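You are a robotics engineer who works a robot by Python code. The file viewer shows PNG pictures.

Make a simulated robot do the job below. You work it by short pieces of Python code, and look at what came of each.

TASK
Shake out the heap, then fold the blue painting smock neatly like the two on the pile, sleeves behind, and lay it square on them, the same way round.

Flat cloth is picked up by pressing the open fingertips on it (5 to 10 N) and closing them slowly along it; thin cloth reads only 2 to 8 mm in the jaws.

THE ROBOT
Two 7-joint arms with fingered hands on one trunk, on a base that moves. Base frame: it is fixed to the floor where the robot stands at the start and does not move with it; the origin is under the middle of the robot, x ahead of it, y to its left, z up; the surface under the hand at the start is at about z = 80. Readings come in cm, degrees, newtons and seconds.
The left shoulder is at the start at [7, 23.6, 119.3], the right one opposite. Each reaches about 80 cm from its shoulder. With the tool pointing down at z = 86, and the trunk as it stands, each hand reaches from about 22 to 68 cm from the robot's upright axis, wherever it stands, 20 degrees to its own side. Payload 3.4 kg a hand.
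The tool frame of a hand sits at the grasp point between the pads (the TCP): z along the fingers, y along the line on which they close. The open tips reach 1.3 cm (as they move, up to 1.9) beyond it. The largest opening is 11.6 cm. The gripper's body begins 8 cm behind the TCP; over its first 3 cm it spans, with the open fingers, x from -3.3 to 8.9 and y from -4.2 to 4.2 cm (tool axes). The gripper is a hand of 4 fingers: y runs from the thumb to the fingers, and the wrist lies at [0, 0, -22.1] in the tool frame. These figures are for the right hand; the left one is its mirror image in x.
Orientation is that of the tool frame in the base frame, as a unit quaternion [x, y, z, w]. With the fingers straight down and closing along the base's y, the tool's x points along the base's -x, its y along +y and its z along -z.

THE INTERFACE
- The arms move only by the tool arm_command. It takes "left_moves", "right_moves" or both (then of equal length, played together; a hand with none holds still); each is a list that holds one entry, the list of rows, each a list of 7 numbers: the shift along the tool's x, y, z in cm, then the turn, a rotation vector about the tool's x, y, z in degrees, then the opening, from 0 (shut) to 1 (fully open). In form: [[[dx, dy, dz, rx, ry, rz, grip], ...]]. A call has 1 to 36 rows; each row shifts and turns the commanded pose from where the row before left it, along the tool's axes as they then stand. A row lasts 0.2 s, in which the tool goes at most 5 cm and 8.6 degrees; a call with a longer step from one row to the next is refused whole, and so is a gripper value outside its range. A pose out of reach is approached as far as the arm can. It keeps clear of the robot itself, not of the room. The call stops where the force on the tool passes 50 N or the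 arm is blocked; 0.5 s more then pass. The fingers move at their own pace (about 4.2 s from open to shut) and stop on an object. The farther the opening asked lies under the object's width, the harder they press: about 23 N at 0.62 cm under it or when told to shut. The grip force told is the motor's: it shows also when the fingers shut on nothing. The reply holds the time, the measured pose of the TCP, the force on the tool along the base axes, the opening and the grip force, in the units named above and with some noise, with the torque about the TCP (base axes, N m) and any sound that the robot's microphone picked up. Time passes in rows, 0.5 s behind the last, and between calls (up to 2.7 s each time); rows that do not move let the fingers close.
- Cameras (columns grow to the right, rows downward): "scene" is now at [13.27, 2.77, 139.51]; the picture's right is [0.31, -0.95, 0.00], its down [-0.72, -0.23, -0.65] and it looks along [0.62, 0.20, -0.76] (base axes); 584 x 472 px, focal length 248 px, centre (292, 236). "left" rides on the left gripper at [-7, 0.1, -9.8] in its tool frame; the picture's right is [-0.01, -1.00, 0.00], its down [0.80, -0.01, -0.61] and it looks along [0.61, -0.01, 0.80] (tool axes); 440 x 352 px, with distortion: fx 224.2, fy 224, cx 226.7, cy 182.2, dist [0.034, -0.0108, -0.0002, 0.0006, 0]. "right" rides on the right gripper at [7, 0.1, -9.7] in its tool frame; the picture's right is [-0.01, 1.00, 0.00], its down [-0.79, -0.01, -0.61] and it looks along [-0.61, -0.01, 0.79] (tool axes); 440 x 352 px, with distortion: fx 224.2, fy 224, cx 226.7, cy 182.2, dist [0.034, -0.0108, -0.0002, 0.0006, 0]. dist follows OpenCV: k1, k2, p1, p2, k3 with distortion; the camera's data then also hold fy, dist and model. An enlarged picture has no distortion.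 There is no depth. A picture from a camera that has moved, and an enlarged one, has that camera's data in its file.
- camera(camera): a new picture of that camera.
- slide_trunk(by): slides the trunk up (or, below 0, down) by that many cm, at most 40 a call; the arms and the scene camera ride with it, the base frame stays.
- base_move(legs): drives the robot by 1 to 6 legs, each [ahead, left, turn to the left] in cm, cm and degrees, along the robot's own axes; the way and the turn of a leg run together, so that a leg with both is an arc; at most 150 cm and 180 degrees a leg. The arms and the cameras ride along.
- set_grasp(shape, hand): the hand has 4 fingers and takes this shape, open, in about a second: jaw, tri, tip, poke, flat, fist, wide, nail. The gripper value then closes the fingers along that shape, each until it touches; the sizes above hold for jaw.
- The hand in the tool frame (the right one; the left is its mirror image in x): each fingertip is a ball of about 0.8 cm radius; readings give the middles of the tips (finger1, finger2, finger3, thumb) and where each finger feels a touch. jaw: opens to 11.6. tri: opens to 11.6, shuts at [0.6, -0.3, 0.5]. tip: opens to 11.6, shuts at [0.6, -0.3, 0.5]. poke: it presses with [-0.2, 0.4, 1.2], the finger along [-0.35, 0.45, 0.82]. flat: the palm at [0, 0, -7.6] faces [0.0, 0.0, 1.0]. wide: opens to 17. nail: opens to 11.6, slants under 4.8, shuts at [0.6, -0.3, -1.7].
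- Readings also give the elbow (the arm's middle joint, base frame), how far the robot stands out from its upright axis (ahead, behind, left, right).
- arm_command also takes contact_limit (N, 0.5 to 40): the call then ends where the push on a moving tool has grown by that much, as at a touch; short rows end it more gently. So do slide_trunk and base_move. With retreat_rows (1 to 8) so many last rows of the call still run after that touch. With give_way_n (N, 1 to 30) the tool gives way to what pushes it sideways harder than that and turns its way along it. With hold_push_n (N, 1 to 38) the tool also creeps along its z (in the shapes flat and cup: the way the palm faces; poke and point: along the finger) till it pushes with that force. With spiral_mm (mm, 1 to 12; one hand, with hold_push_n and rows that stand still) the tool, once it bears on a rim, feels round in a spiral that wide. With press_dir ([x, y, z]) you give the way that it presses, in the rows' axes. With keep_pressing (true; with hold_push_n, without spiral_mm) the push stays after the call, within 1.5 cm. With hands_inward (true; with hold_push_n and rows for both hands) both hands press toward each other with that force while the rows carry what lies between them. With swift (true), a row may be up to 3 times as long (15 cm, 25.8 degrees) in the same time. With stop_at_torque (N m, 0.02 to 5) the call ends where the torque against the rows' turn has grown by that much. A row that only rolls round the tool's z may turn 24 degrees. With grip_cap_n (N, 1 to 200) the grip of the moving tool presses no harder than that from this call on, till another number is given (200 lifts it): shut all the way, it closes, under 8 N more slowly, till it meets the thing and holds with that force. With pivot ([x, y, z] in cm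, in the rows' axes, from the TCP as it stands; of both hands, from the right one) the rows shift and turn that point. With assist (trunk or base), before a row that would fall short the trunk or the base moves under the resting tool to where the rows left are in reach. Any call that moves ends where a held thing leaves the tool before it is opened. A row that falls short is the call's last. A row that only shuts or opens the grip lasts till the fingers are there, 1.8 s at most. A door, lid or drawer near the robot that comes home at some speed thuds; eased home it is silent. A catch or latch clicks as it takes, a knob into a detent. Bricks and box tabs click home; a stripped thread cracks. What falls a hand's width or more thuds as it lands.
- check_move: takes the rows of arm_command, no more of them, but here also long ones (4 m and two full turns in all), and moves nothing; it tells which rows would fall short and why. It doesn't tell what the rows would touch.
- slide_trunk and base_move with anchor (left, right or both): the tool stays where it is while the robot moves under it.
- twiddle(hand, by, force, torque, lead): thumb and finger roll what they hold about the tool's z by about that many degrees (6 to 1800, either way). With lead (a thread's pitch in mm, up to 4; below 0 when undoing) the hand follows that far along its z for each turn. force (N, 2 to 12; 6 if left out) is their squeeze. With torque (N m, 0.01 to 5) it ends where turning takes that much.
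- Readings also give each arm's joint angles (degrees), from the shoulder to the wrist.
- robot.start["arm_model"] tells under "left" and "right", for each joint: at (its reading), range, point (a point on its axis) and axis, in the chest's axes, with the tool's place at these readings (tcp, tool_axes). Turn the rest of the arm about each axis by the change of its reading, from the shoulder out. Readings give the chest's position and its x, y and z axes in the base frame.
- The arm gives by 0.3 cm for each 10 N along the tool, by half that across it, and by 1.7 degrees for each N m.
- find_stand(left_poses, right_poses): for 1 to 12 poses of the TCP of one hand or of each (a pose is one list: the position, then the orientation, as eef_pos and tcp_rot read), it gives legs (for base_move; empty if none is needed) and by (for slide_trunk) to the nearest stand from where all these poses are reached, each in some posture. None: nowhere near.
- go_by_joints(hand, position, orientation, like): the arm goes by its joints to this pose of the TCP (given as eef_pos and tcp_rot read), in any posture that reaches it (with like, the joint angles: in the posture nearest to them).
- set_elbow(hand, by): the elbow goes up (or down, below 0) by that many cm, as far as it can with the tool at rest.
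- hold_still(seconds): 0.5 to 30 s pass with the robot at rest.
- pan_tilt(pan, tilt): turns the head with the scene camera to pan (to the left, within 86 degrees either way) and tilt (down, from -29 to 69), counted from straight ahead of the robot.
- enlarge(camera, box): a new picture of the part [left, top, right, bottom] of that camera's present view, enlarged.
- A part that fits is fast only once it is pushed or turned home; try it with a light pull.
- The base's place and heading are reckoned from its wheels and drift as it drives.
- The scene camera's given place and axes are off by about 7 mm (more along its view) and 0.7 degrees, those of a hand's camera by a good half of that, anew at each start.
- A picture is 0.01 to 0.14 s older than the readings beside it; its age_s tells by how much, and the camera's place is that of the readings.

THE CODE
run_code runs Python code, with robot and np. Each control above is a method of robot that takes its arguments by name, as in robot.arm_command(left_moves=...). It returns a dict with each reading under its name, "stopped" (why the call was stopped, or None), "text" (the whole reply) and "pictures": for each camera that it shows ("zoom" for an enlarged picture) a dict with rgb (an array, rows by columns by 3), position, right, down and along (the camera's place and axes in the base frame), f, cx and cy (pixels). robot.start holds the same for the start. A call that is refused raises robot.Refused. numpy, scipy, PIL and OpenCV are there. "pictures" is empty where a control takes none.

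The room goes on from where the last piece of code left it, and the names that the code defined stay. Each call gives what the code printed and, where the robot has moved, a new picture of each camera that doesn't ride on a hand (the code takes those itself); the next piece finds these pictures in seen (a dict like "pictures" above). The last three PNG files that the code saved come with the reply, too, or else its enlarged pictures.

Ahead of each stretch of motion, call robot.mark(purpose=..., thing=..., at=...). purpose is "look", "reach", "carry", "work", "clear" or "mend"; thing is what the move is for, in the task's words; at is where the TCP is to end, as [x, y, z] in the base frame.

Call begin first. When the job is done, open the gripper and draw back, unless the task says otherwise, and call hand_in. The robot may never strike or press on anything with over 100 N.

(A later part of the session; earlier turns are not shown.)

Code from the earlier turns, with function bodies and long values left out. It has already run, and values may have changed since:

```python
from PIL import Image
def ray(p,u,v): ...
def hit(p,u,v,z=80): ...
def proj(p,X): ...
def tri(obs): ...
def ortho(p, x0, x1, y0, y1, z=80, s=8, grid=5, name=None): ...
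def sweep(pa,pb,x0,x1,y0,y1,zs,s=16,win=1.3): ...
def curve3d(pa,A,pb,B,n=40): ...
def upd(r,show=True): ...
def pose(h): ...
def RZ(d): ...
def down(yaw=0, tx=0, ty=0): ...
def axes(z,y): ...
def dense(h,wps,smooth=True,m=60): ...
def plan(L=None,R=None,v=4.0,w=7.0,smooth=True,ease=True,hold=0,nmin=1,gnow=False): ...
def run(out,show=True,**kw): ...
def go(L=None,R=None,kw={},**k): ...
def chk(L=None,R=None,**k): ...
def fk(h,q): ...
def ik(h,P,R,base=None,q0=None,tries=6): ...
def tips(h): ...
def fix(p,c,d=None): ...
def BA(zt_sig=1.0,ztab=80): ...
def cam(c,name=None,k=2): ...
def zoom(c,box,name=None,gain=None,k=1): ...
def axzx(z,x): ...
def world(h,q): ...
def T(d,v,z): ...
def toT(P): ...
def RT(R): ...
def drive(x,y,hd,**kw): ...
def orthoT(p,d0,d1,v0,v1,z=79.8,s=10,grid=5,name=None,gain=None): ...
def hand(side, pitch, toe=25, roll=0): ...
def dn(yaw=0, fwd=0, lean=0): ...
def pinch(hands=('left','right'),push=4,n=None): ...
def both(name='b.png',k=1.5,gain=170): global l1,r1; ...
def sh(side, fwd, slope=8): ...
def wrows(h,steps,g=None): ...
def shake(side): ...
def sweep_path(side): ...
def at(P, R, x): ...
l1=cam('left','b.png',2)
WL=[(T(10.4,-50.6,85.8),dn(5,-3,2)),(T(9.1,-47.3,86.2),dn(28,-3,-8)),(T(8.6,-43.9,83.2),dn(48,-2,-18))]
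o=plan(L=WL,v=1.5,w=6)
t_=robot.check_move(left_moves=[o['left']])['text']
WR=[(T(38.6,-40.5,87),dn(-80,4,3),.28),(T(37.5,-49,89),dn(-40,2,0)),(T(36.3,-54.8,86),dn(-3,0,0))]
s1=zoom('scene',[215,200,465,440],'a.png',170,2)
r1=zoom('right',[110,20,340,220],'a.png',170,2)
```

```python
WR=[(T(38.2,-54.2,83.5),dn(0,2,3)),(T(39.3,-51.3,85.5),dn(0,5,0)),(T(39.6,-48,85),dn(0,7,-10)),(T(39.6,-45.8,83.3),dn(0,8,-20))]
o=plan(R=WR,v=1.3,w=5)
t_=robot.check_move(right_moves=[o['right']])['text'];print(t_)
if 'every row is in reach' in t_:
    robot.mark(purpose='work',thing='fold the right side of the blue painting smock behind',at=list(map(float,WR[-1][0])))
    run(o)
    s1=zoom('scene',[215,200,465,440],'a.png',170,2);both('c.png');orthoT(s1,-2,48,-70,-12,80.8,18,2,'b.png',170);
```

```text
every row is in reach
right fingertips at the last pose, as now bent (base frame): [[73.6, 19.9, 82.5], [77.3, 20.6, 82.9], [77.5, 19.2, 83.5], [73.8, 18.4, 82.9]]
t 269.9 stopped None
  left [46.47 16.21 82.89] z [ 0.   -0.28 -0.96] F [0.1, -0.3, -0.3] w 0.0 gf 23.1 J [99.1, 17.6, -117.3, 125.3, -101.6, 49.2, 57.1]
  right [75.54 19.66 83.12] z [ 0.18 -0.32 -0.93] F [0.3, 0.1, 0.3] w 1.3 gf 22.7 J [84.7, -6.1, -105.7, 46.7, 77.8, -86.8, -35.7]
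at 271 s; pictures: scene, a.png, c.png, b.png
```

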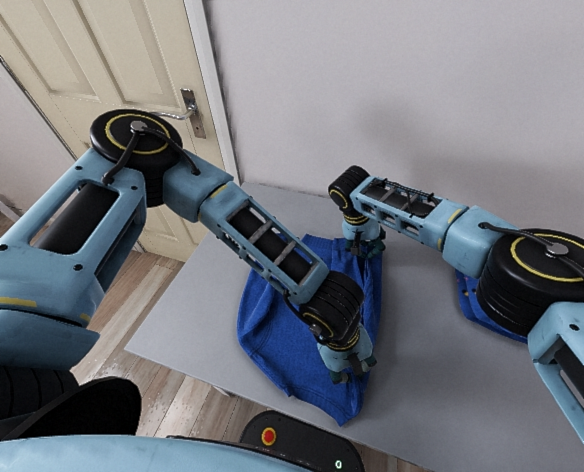

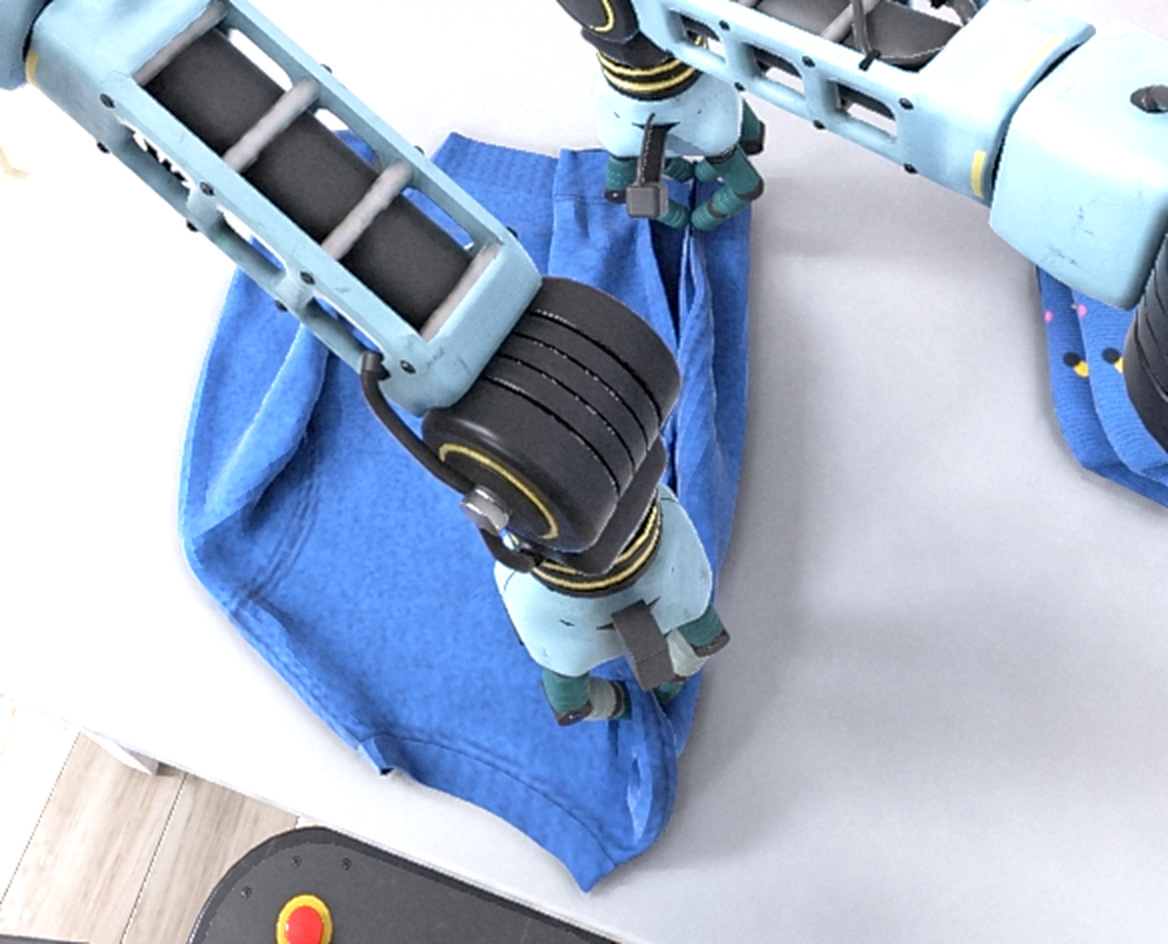

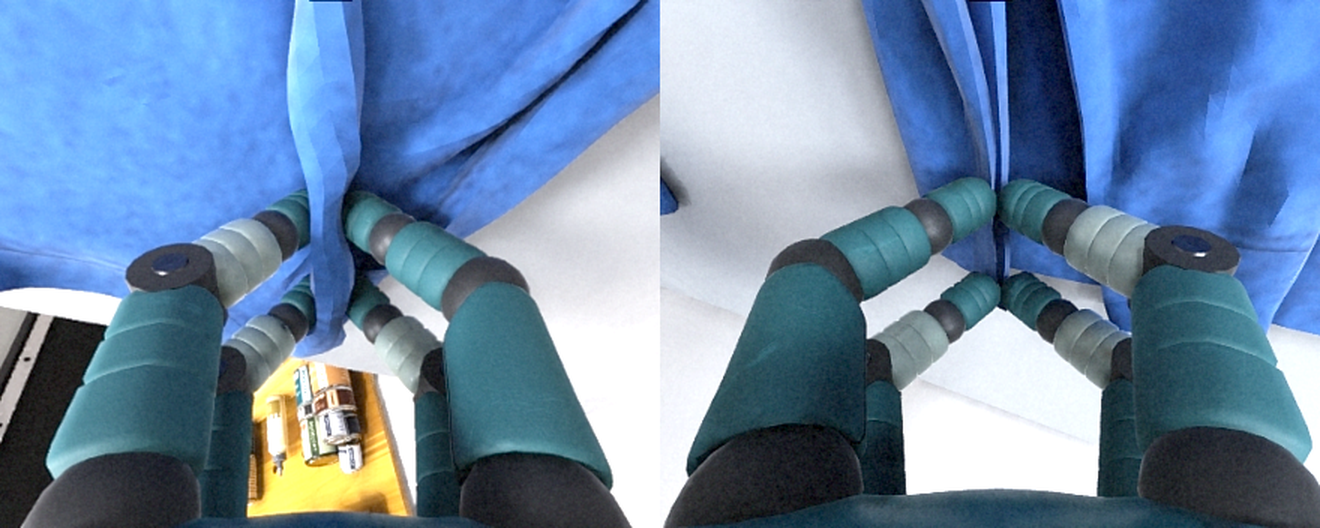

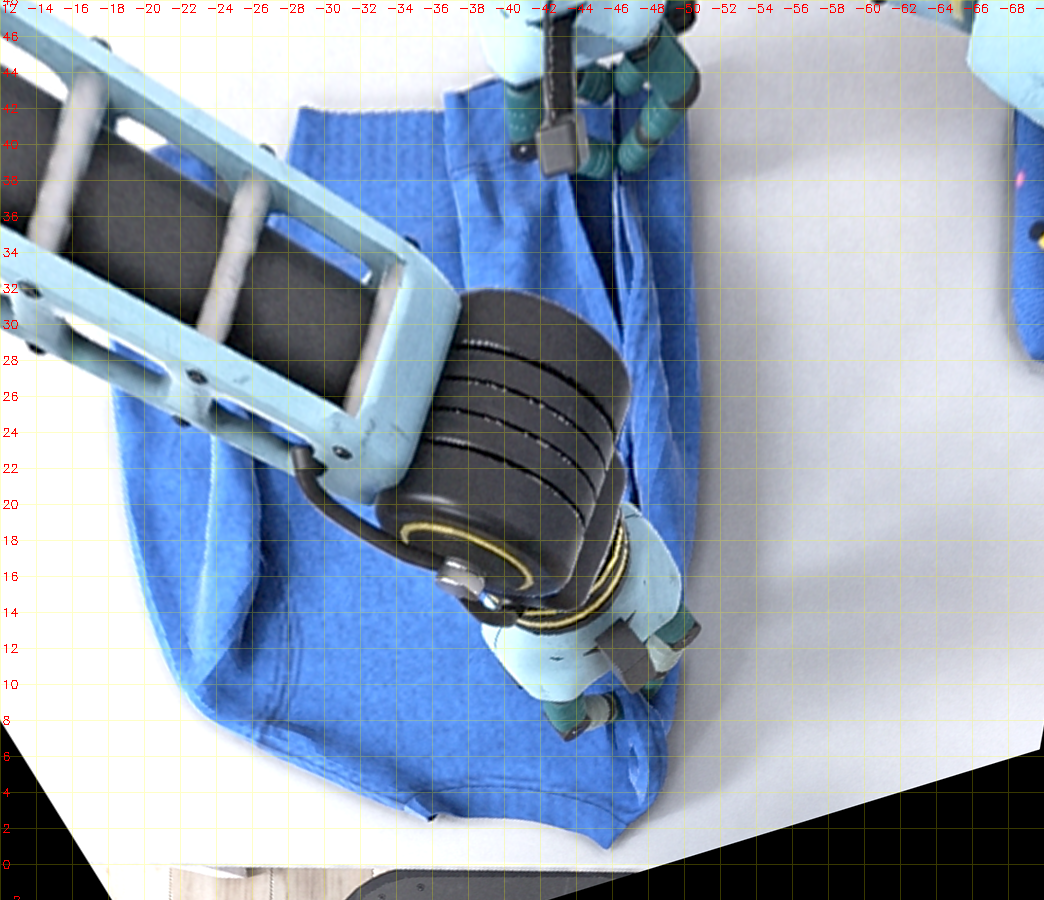

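```python
robot.mark(purpose='clear',thing='right side of the blue painting smock',at=list(map(float,T(39.6,-42,90))))
o=plan(L=[(T(9.8,-44.5,83.2),dn(38,-2,-18),.24)],R=[(T(39.6,-44.4,83.2),dn(0,8,-20),.24)],nmin=6,ease=False,gnow=True);run(o,show=False)
WL=[(T(8.8,-42.6,85.3),dn(38,-2,-18)),(T(10,-38,92),dn(20,0,-12)),(T(22,-20,96),dn(-25,0,-5)),(T(33,-12,95),dn(-60,0,0))]
WR=[(T(39.4,-43.2,85.3),dn(0,8,-18)),(T(37,-46,92),dn(0,6,-6)),(T(28,-56,96),dn(10,0,4)),(T(20,-60,96),dn(20,0,8))]
o=plan(L=WL,R=WR,v=3,w=7)
t_=robot.check_move(left_moves=[o['left']],right_moves=[o['right']])['text'];print(len(o['right']),t_)
if 'every row is in reach' in t_:
    run(o)
    s1=zoom('scene',[215,200,465,440],'a.png',170,2);orthoT(s1,-2,48,-70,-12,81,18,2,'b.png',170);
```

```text
19 every row is in reach
left fingertips at the last pose, as now bent (base frame): [[67.5, 52.2, 94.5], [65.2, 55.2, 94.6], [61.7, 52.6, 94.5], [64.0, 49.5, 94.5]]
right fingertips at the last pose, as now bent (base frame): [[55.1, 4.2, 95.8], [58.5, 5.9, 95.9], [60.5, 2.0, 95.3], [57.1, 0.3, 95.2]]
t 277.0 stopped None
  left [64.58 52.37 94.99] z [ 0. -0. -1.] F [0.3, 0.4, 0.6] w 2.84 gf 0.1 J [111.9, 56.3, -113.7, 94.0, -78.5, 83.9, -115.2]
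  right [57.8   3.   96.02] z [-0.02  0.13 -0.99] F [0.7, 0.1, -0.1] w 2.92 gf 0.1 J [94.5, 64.4, -87.4, 127.9, 98.8, -86.9, -46.3]
at 277 s; pictures: scene, a.png, b.png
```

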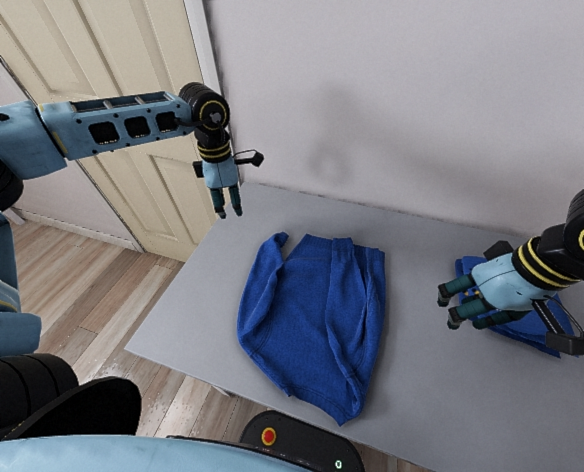

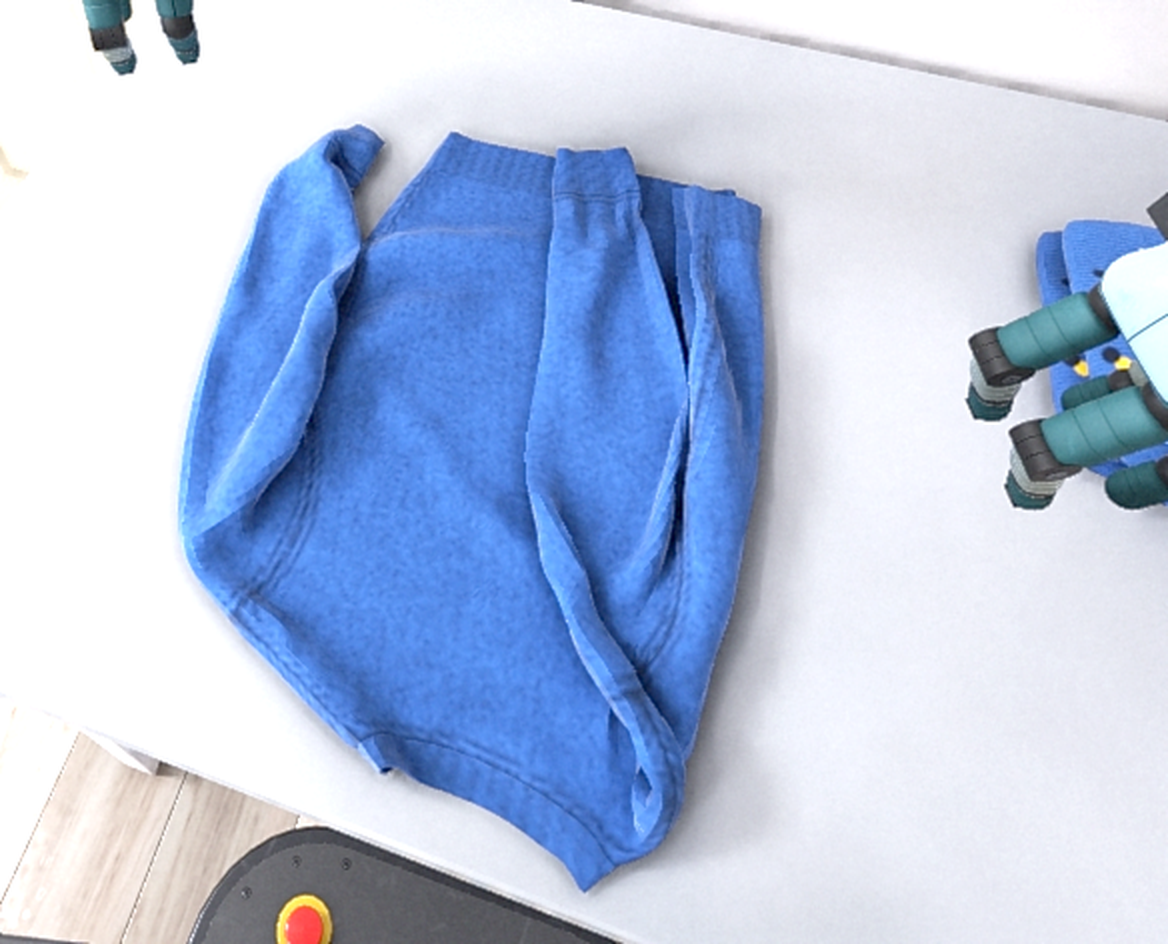

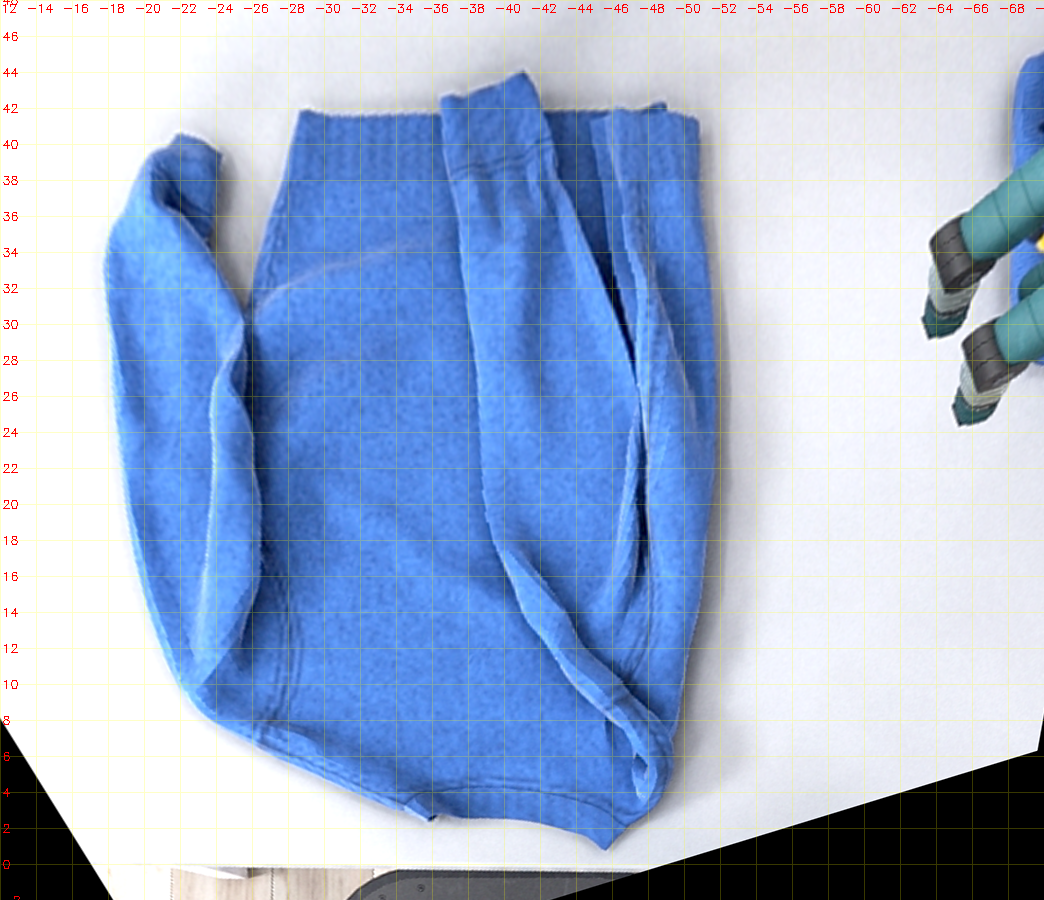

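```python
s2=zoom('scene',[250,220,315,275],'a.png',170,1.5)
WL=[(T(36,-17,92),dn(-70,0,0),.3),(T(38.5,-21.5,88.5),dn(-80,0,0),.3)]
WR=[(T(14,-40,94),dn(30,0,10),.28),(T(11.5,-23.5,87.5),dn(25,0,4),.28)]
o=plan(L=WL,R=WR,v=3.2,w=7,gnow=True)
t_=robot.check_move(left_moves=[o['left']],right_moves=[o['right']])['text'];print(len(o['right']),t_)
if 'every row is in reach' in t_:
    robot.mark(purpose='reach',thing='left cuff and upper arm of the blue painting smock',at=list(map(float,T(39,-22,81.5))))
    run(o);both('c.png')
    Image.fromarray(np.hstack([orthoT(l1,28,46,-31,-13,81,32,2,gain=170),orthoT(r1,3,21,-33,-15,81,32,2,gain=170)])).save('b.png')
```

```text
15 every row is in reach
left fingertips at the last pose, as now bent (base frame): [[74.1, 42.4, 88.1], [73.0, 46.1, 88.2], [68.8, 44.8, 88.0], [69.9, 41.1, 88.1]]
right fingertips at the last pose, as now bent (base frame): [[42.0, 39.2, 87.2], [45.2, 41.2, 87.2], [47.6, 37.5, 86.9], [44.4, 35.4, 86.9]]
t 281.4 stopped None
  left [71.46 43.62 88.59] z [-0. -0. -1.] F [0.7, 1.0, 0.5] w 3.49 gf 0.1 J [99.4, 34.2, -111.1, 75.9, -78.5, 76.7, -131.0]
  right [44.8  38.24 87.49] z [-0.01  0.07 -1.  ] F [0.6, -0.1, 0.1] w 3.28 gf 0.0 J [89.3, -16.0, -97.7, 86.5, 88.8, -78.3, -12.3]
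at 281 s; pictures: scene, a.png, c.png, b.png
```

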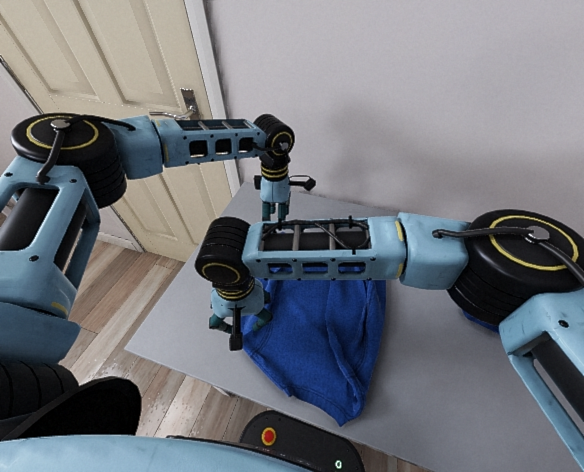

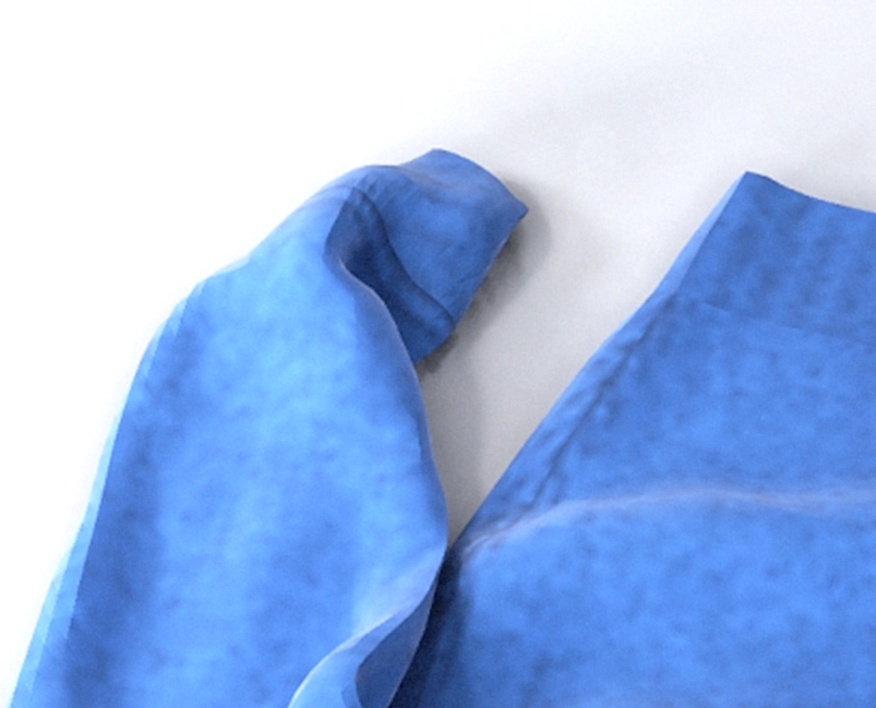

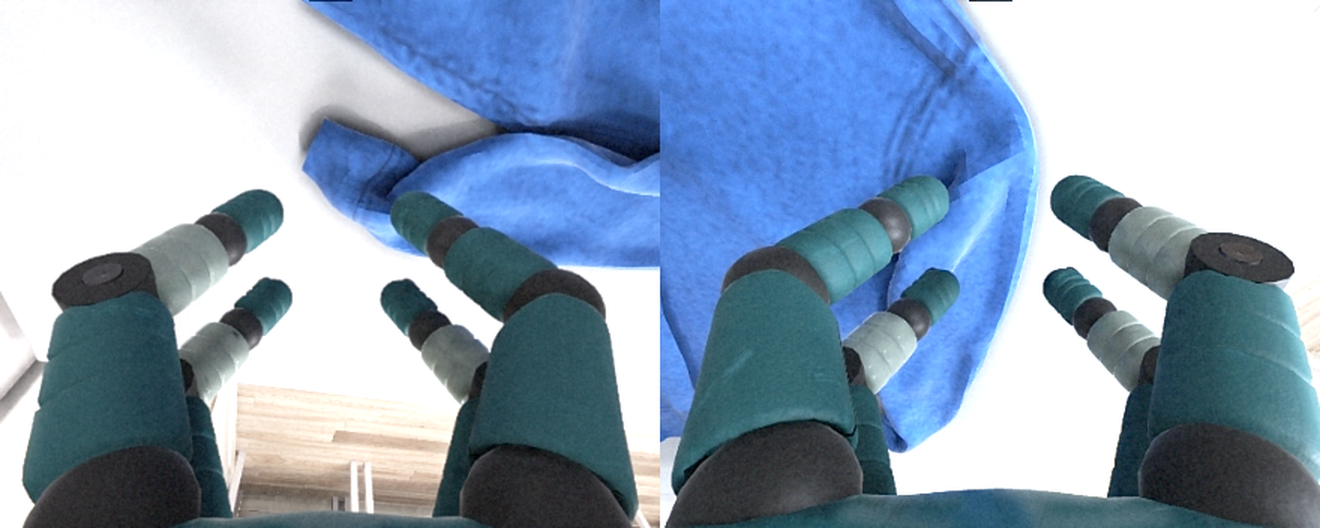

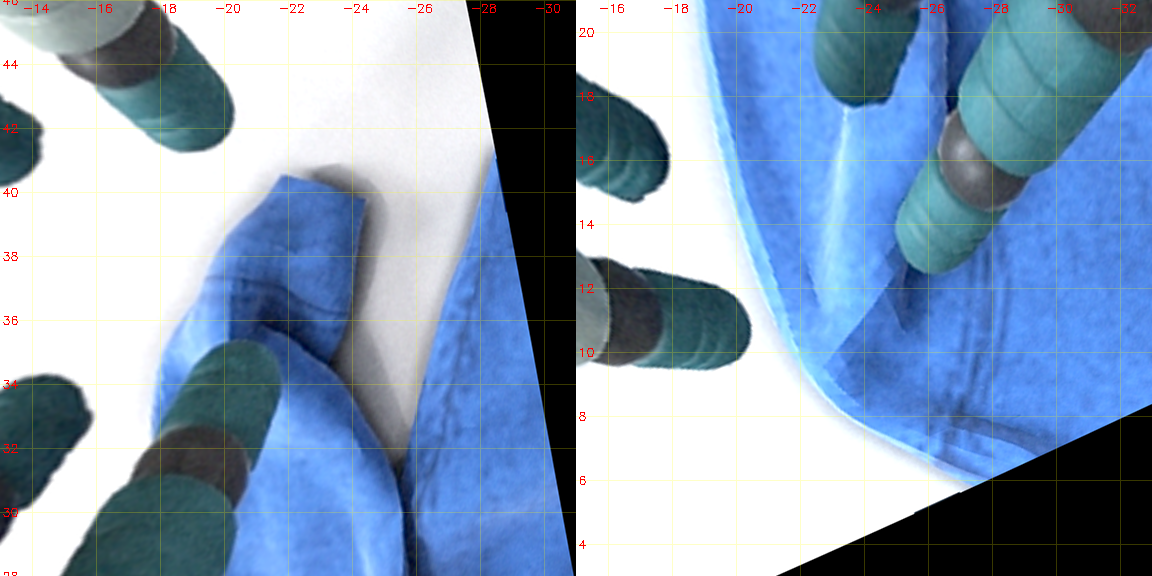

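```python
RLc=dn(-106);Pc=T(38.8,-22.5,81.7)-RLc.apply([-1.9,0,0])
print(toT(RLc.apply([[1.9,2.4,.5],[-1.9,2.4,.5],[-1.9,-2.4,.5],[1.9,-2.4,.5]])+Pc))
o=plan(L=[(Pc+[0,0,3],RLc,.28),(Pc,RLc,.28)],R=[(T(10.1,-23.8,84.7),dn(44),.28),(T(10.1,-23.8,81.7),dn(44),.28)],v=2,w=6)
t_=robot.check_move(left_moves=[o['left']],right_moves=[o['right']])['text'];print(len(o['right']),t_)
if 'every row is in reach' in t_:
    run(o)
    run({h:[[0,0,0,0,0,0,.28]]*3 for h in('left','right')},hold_push_n=6,show=False)
    pinch(push=6,n=3);both()
```

```text
[[ 42.15 -19.51  81.2 ]
 [ 41.11 -23.16  81.2 ]
 [ 36.49 -21.84  81.2 ]
 [ 37.54 -18.19  81.2 ]]
8 every row is in reach
left fingertips at the last pose, as now bent (base frame): [[74.4, 42.2, 81.2], [75.0, 45.9, 81.2], [70.0, 46.7, 81.2], [69.3, 43.0, 81.2]]
right fingertips at the last pose, as now bent (base frame): [[40.5, 37.9, 81.3], [42.9, 40.8, 81.2], [46.6, 37.8, 81.3], [44.2, 34.9, 81.4]]
t 283.5 stopped None
  left [72.23 44.41 81.69] z [ 0. -0. -1.] F [1.1, 0.8, 0.6] w 3.31 gf 0.0 J [91.6, 31.4, -112.7, 69.2, -80.7, 69.8, -160.2]
  right [43.55 37.84 81.73] z [ 0.  0. -1.] F [1.7, -0.2, 0.7] w 3.28 gf 0.0 J [83.9, -20.6, -104.5, 81.6, 85.8, -76.9, -30.6]
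t 287.4 stopped None
  left [72.11 44.41 81.28] z [-0.   -0.01 -1.  ] F [-0.1, 1.6, 4.8] w 1.08 gf 23.1 J [90.9, 31.3, -112.7, 68.7, -80.7, 69.5, -160.5]
  right [43.57 37.86 81.41] z [ 0.01  0.   -1.  ] F [2.9, -0.9, 6.5] w 1.04 gf 23.3 J [83.5, -20.8, -104.9, 81.1, 85.4, -76.6, -30.8]
left [[-1.86, 0.69, 0.31], [1.87, 0.48, 0.19], [1.84, -0.5, 0.22], [-1.93, -0.96, 0.2]] None
right [[1.9, 0.66, 0.23], [-1.88, 0.61, 0.22], [-1.9, -1.09, 0.2], [1.85, -0.93, 0.3]] None
at 287 s; pictures: scene, b.png
```

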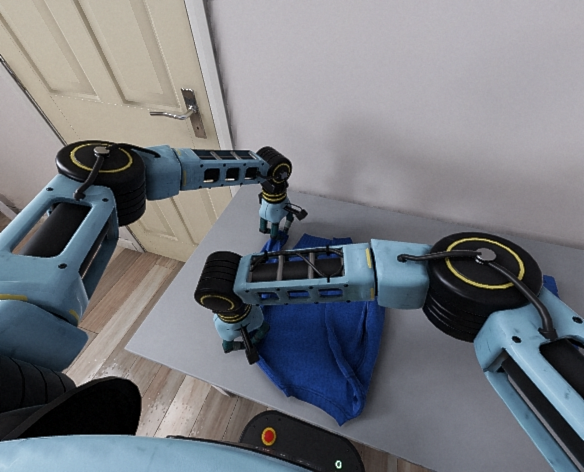

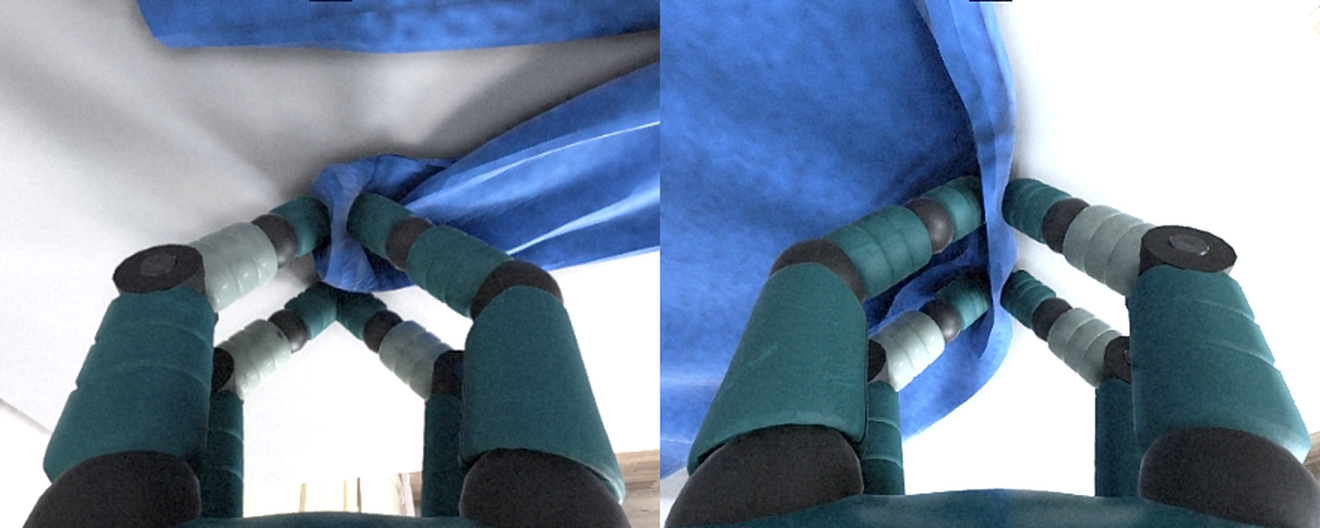

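```python
seqL=[((39,-23.8,87.5),dn(-76,0,0)),((39,-28.5,91.5),dn(-36,3,0)),((38.8,-34,91.5),dn(4,5,-2)),((38.5,-38,88),dn(44,6,-4)),((38.2,-39.2,84),dn(82,5,-4))]
WL=[(at(T(*p),R,-1.9),R) for p,R in seqL]
WR=[(T(10.1,-25.3,85.8),dn(30,-2,-2)),(T(10.2,-29.8,88.3),dn(10,-2,0)),(T(10.3,-34.5,88),dn(-10,-2,5)),(T(10.4,-38,85.8),dn(-26,-2,12)),(T(10.5,-39.6,83.3),dn(-38,-2,20))]
o=plan(L=WL,R=WR,v=1.8,w=7)
t_=robot.check_move(left_moves=[o['left']],right_moves=[o['right']])['text'];print(len(o['right']),t_)
if 'every row is in reach' in t_:
    robot.mark(purpose='work',thing='fold the left sleeve of the blue painting smock behind',at=list(map(float,WL[-1][0])))
    run(o)
    s1=zoom('scene',[215,200,465,440],'a.png',170,2);both('c.png');orthoT(s1,-2,48,-70,-12,80.8,18,2,'b.png',170);
```

```text
29 every row is in reach
left fingertips at the last pose, as now bent (base frame): [[72.7, 26.0, 83.7], [72.8, 22.2, 84.0], [73.8, 22.2, 84.1], [74.4, 25.9, 83.9]]
right fingertips at the last pose, as now bent (base frame): [[44.6, 23.7, 83.5], [47.8, 21.9, 82.6], [46.9, 20.5, 82.2], [43.7, 22.4, 83.1]]
t 294.6 stopped None
  left [73.37 24.02 84.15] z [ 0.1  -0.06 -0.99] F [-1.5, -1.3, 0.2] w 1.04 gf 23.1 J [97.0, 6.1, -117.9, 65.8, -73.9, 62.4, 47.6]
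  right [45.85 22.21 83.17] z [-0.08  0.33 -0.94] F [-0.6, -0.2, 0.3] w 1.01 gf 22.7 J [80.4, 30.0, -103.5, 128.7, 69.6, -61.6, 49.2]
at 295 s; pictures: scene, a.png, c.png, b.png
```

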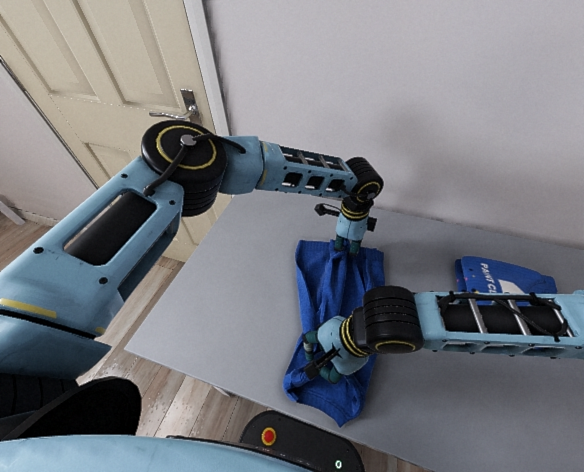

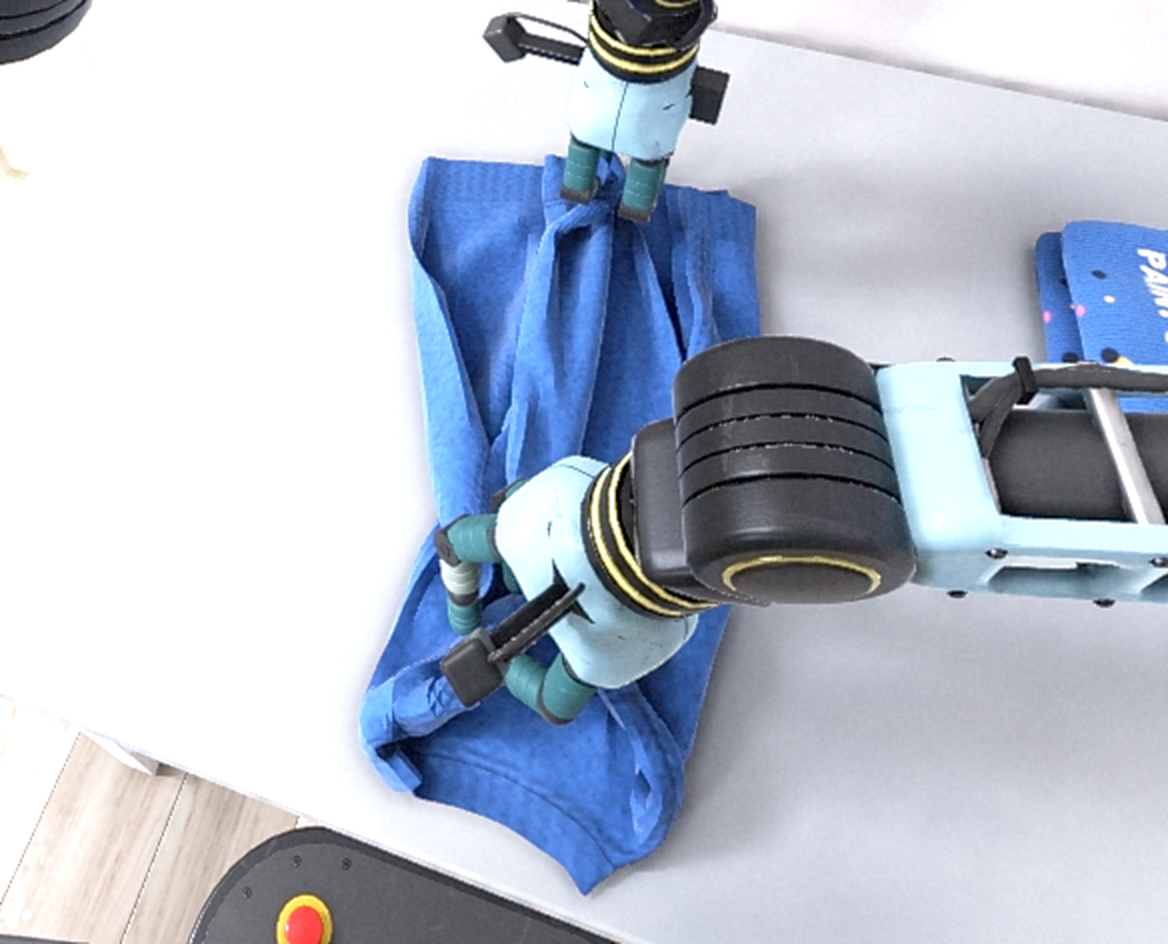

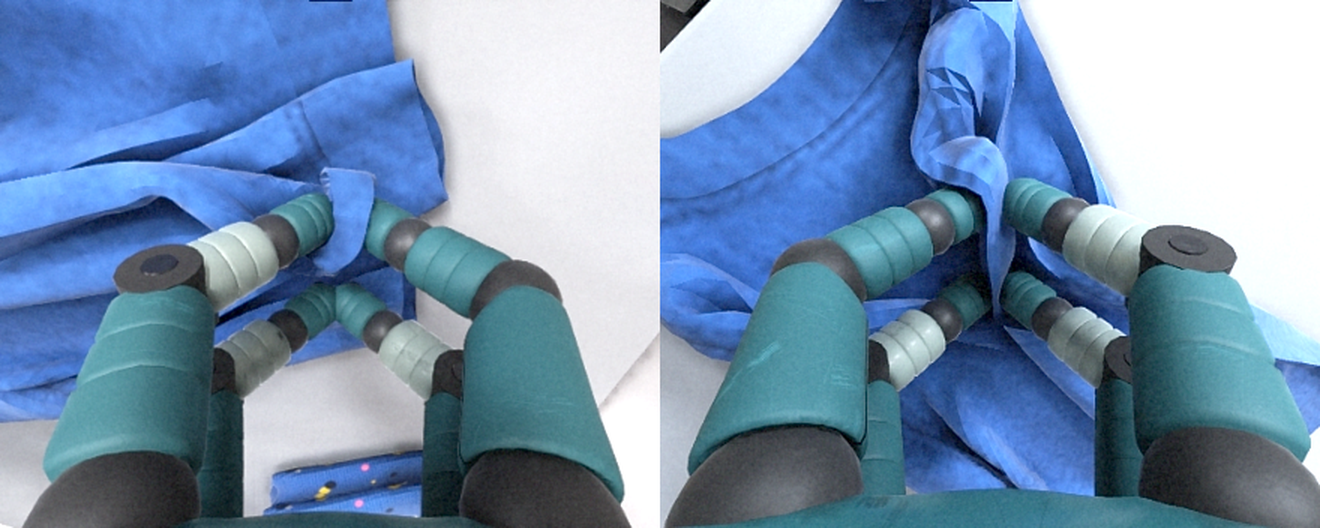

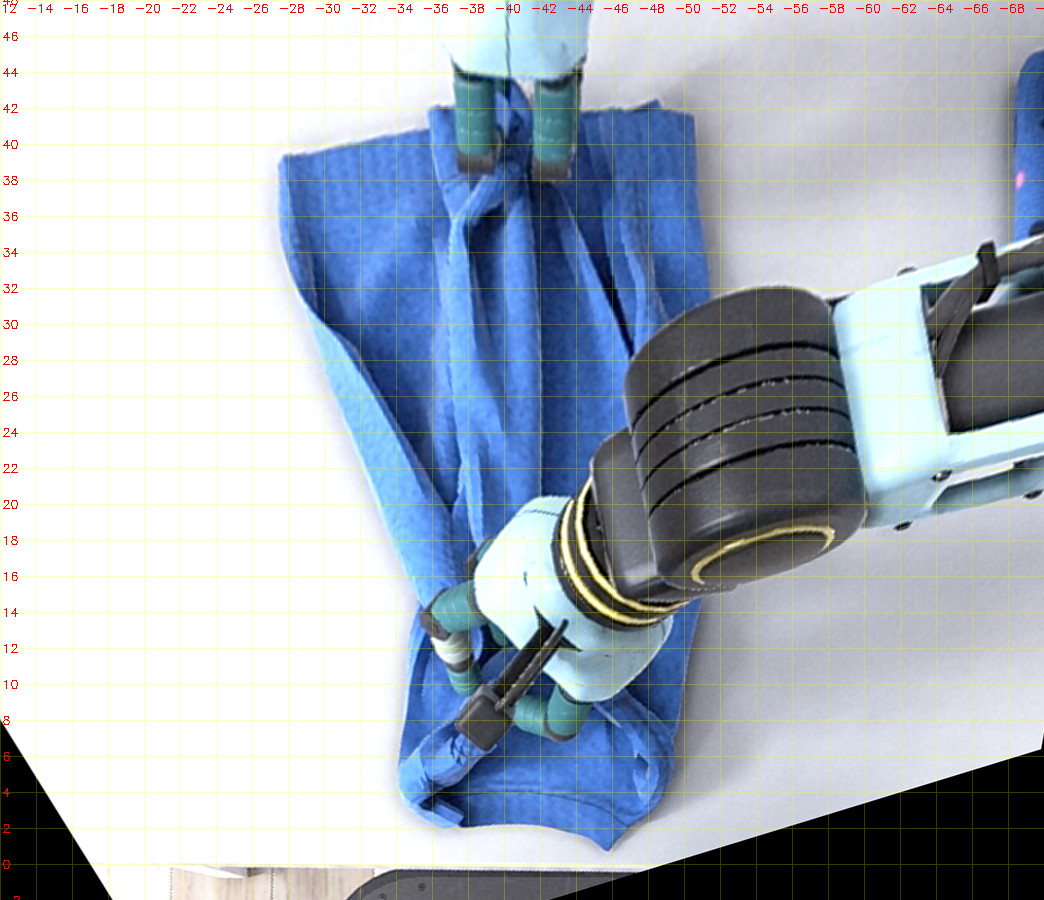

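```python
WR=[(T(11.2,-35.5,85.3),dn(-20,-2,10)),(T(11.5,-30,85.3),dn(8,-2,0)),(T(11.3,-25.5,83.3),dn(30,-2,-5))]
o=plan(R=WR,v=1.8,w=7)
t_=robot.check_move(right_moves=[o['right']])['text'];print(len(o['right']),t_)
if 'every row is in reach' in t_:
    robot.mark(purpose='mend',thing='left fold of the blue painting smock',at=list(map(float,T(12.5,-36,83.3))))
    run(o)
    s1=zoom('scene',[215,200,465,440],'a.png',170,2);r1=cam('right','c.png',2);orthoT(s1,-2,48,-70,-12,80.8,18,2,'b.png',170);
```

```text
13 every row is in reach
right fingertips at the last pose, as now bent (base frame): [[43.0, 35.7, 83.2], [46.1, 37.8, 82.8], [47.0, 36.6, 83.0], [44.0, 34.4, 83.2]]
t 297.7 stopped None
  left [73.34 24.15 84.14] z [ 0.1  -0.05 -0.99] F [-3.6, -0.1, 0.1] w 1.04 gf 22.8 J [97.2, 6.2, -117.9, 65.9, -73.9, 62.6, 47.6]
  right [44.99 36.35 83.27] z [-0.03 -0.09 -1.  ] F [3.6, -1.5, 0.5] w 1.01 gf 23.0 J [84.7, -20.2, -102.3, 78.4, 90.0, -83.1, -20.5]
at 298 s; pictures: scene, a.png, c.png, b.png
```

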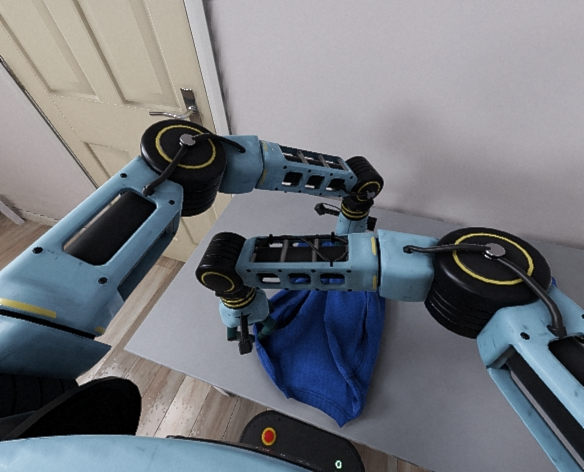

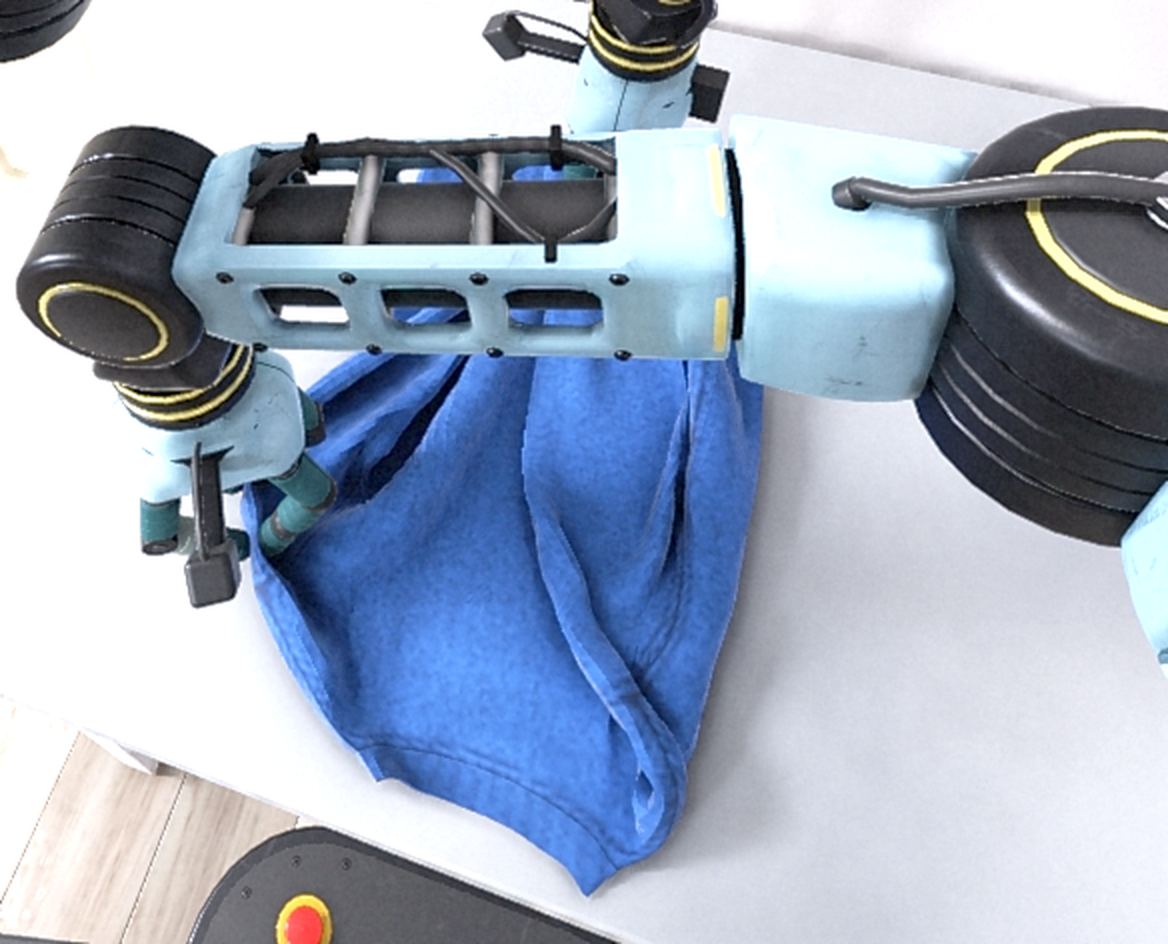

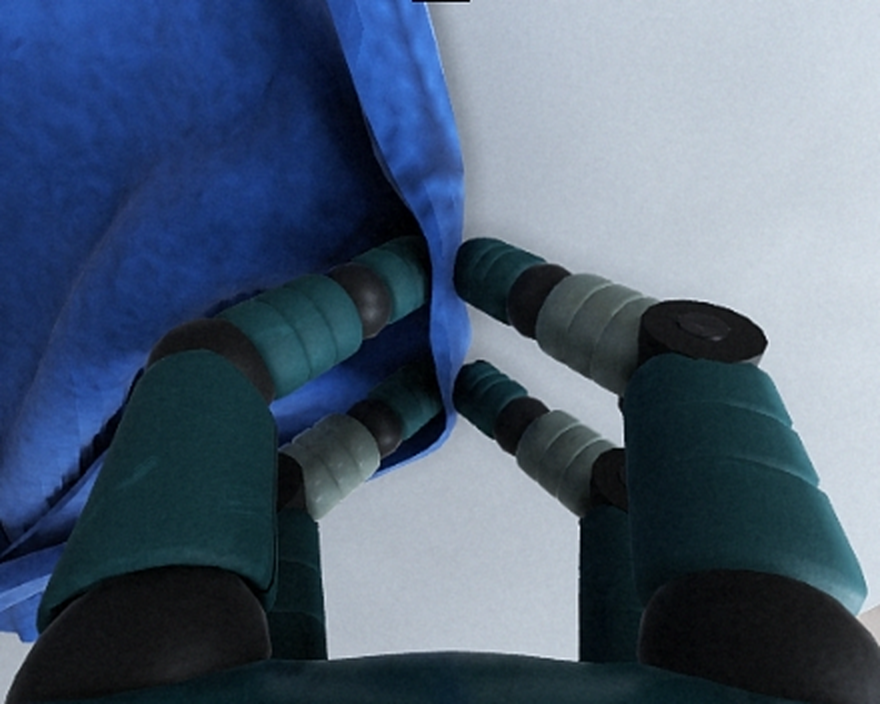

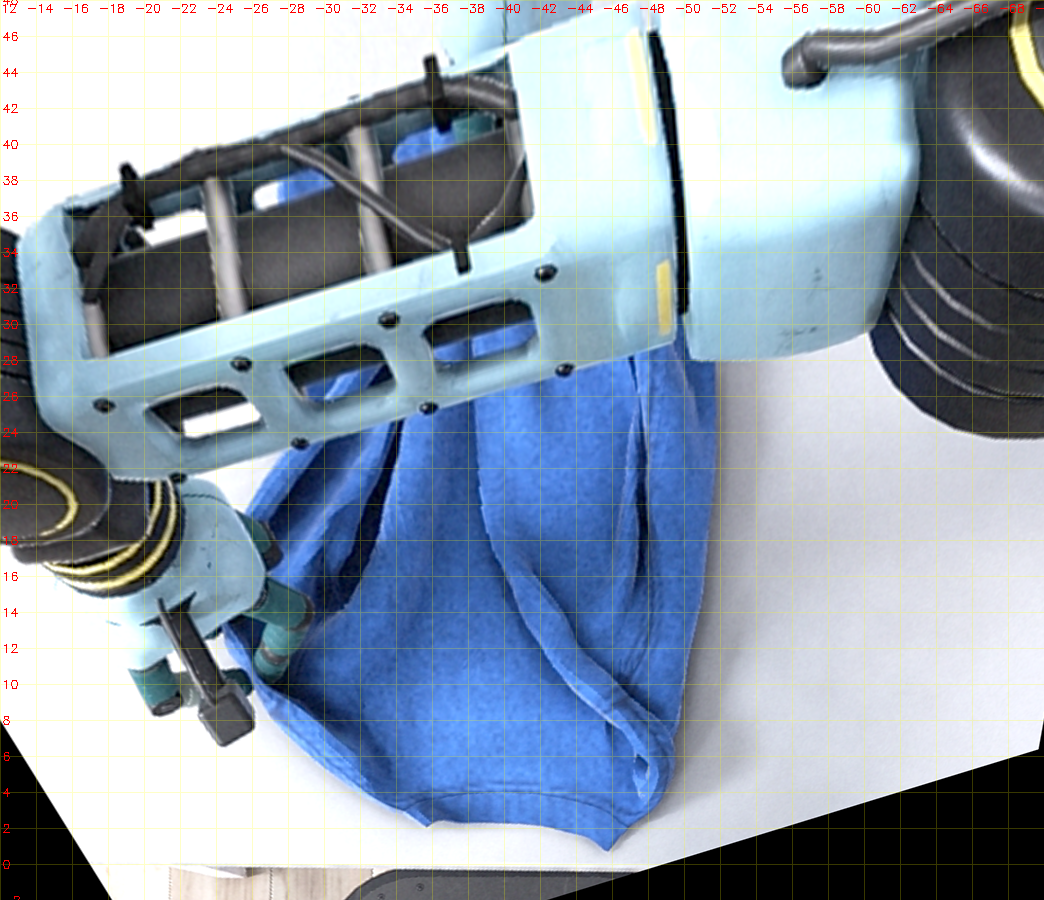

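```python
WR=[(T(11.4,-28.5,85.5),dn(15,-2,0)),(T(11.6,-33,85.6),dn(-8,-2,8)),(T(11.8,-36.3,83.2),dn(-28,-2,20))]
RLe=dn(82,4,-4)
WL=[(at(T(38,-39.2,84),RLe,-1.9),RLe),(at(T(37.9,-39,83.7),RLe,-1.9),RLe),(at(T(37.8,-38.8,83.4),RLe,-1.9),RLe)]
robot.mark(purpose='work',thing='fold the left shoulder of the blue painting smock behind',at=list(map(float,WR[-1][0])))
go(L=WL,R=WR,v=1.5,w=6)
s1=zoom('scene',[215,200,465,440],'a.png',170,2);both('c.png');orthoT(s1,-2,48,-70,-12,80.8,18,2,'b.png',170);
```

```text
t 300.9 stopped None
  left [72.82 24.37 83.82] z [ 0.08 -0.05 -1.  ] F [-1.6, -1.0, 0.0] w 1.04 gf 22.9 J [96.9, 6.9, -117.9, 66.6, -73.5, 62.9, 47.4]
  right [46.72 25.53 83.28] z [-0.08  0.33 -0.94] F [-1.3, -0.3, 0.1] w 1.04 gf 23.7 J [80.2, 23.3, -101.8, 121.7, 72.5, -61.7, 38.0]
at 301 s; pictures: scene, a.png, c.png, b.png
```

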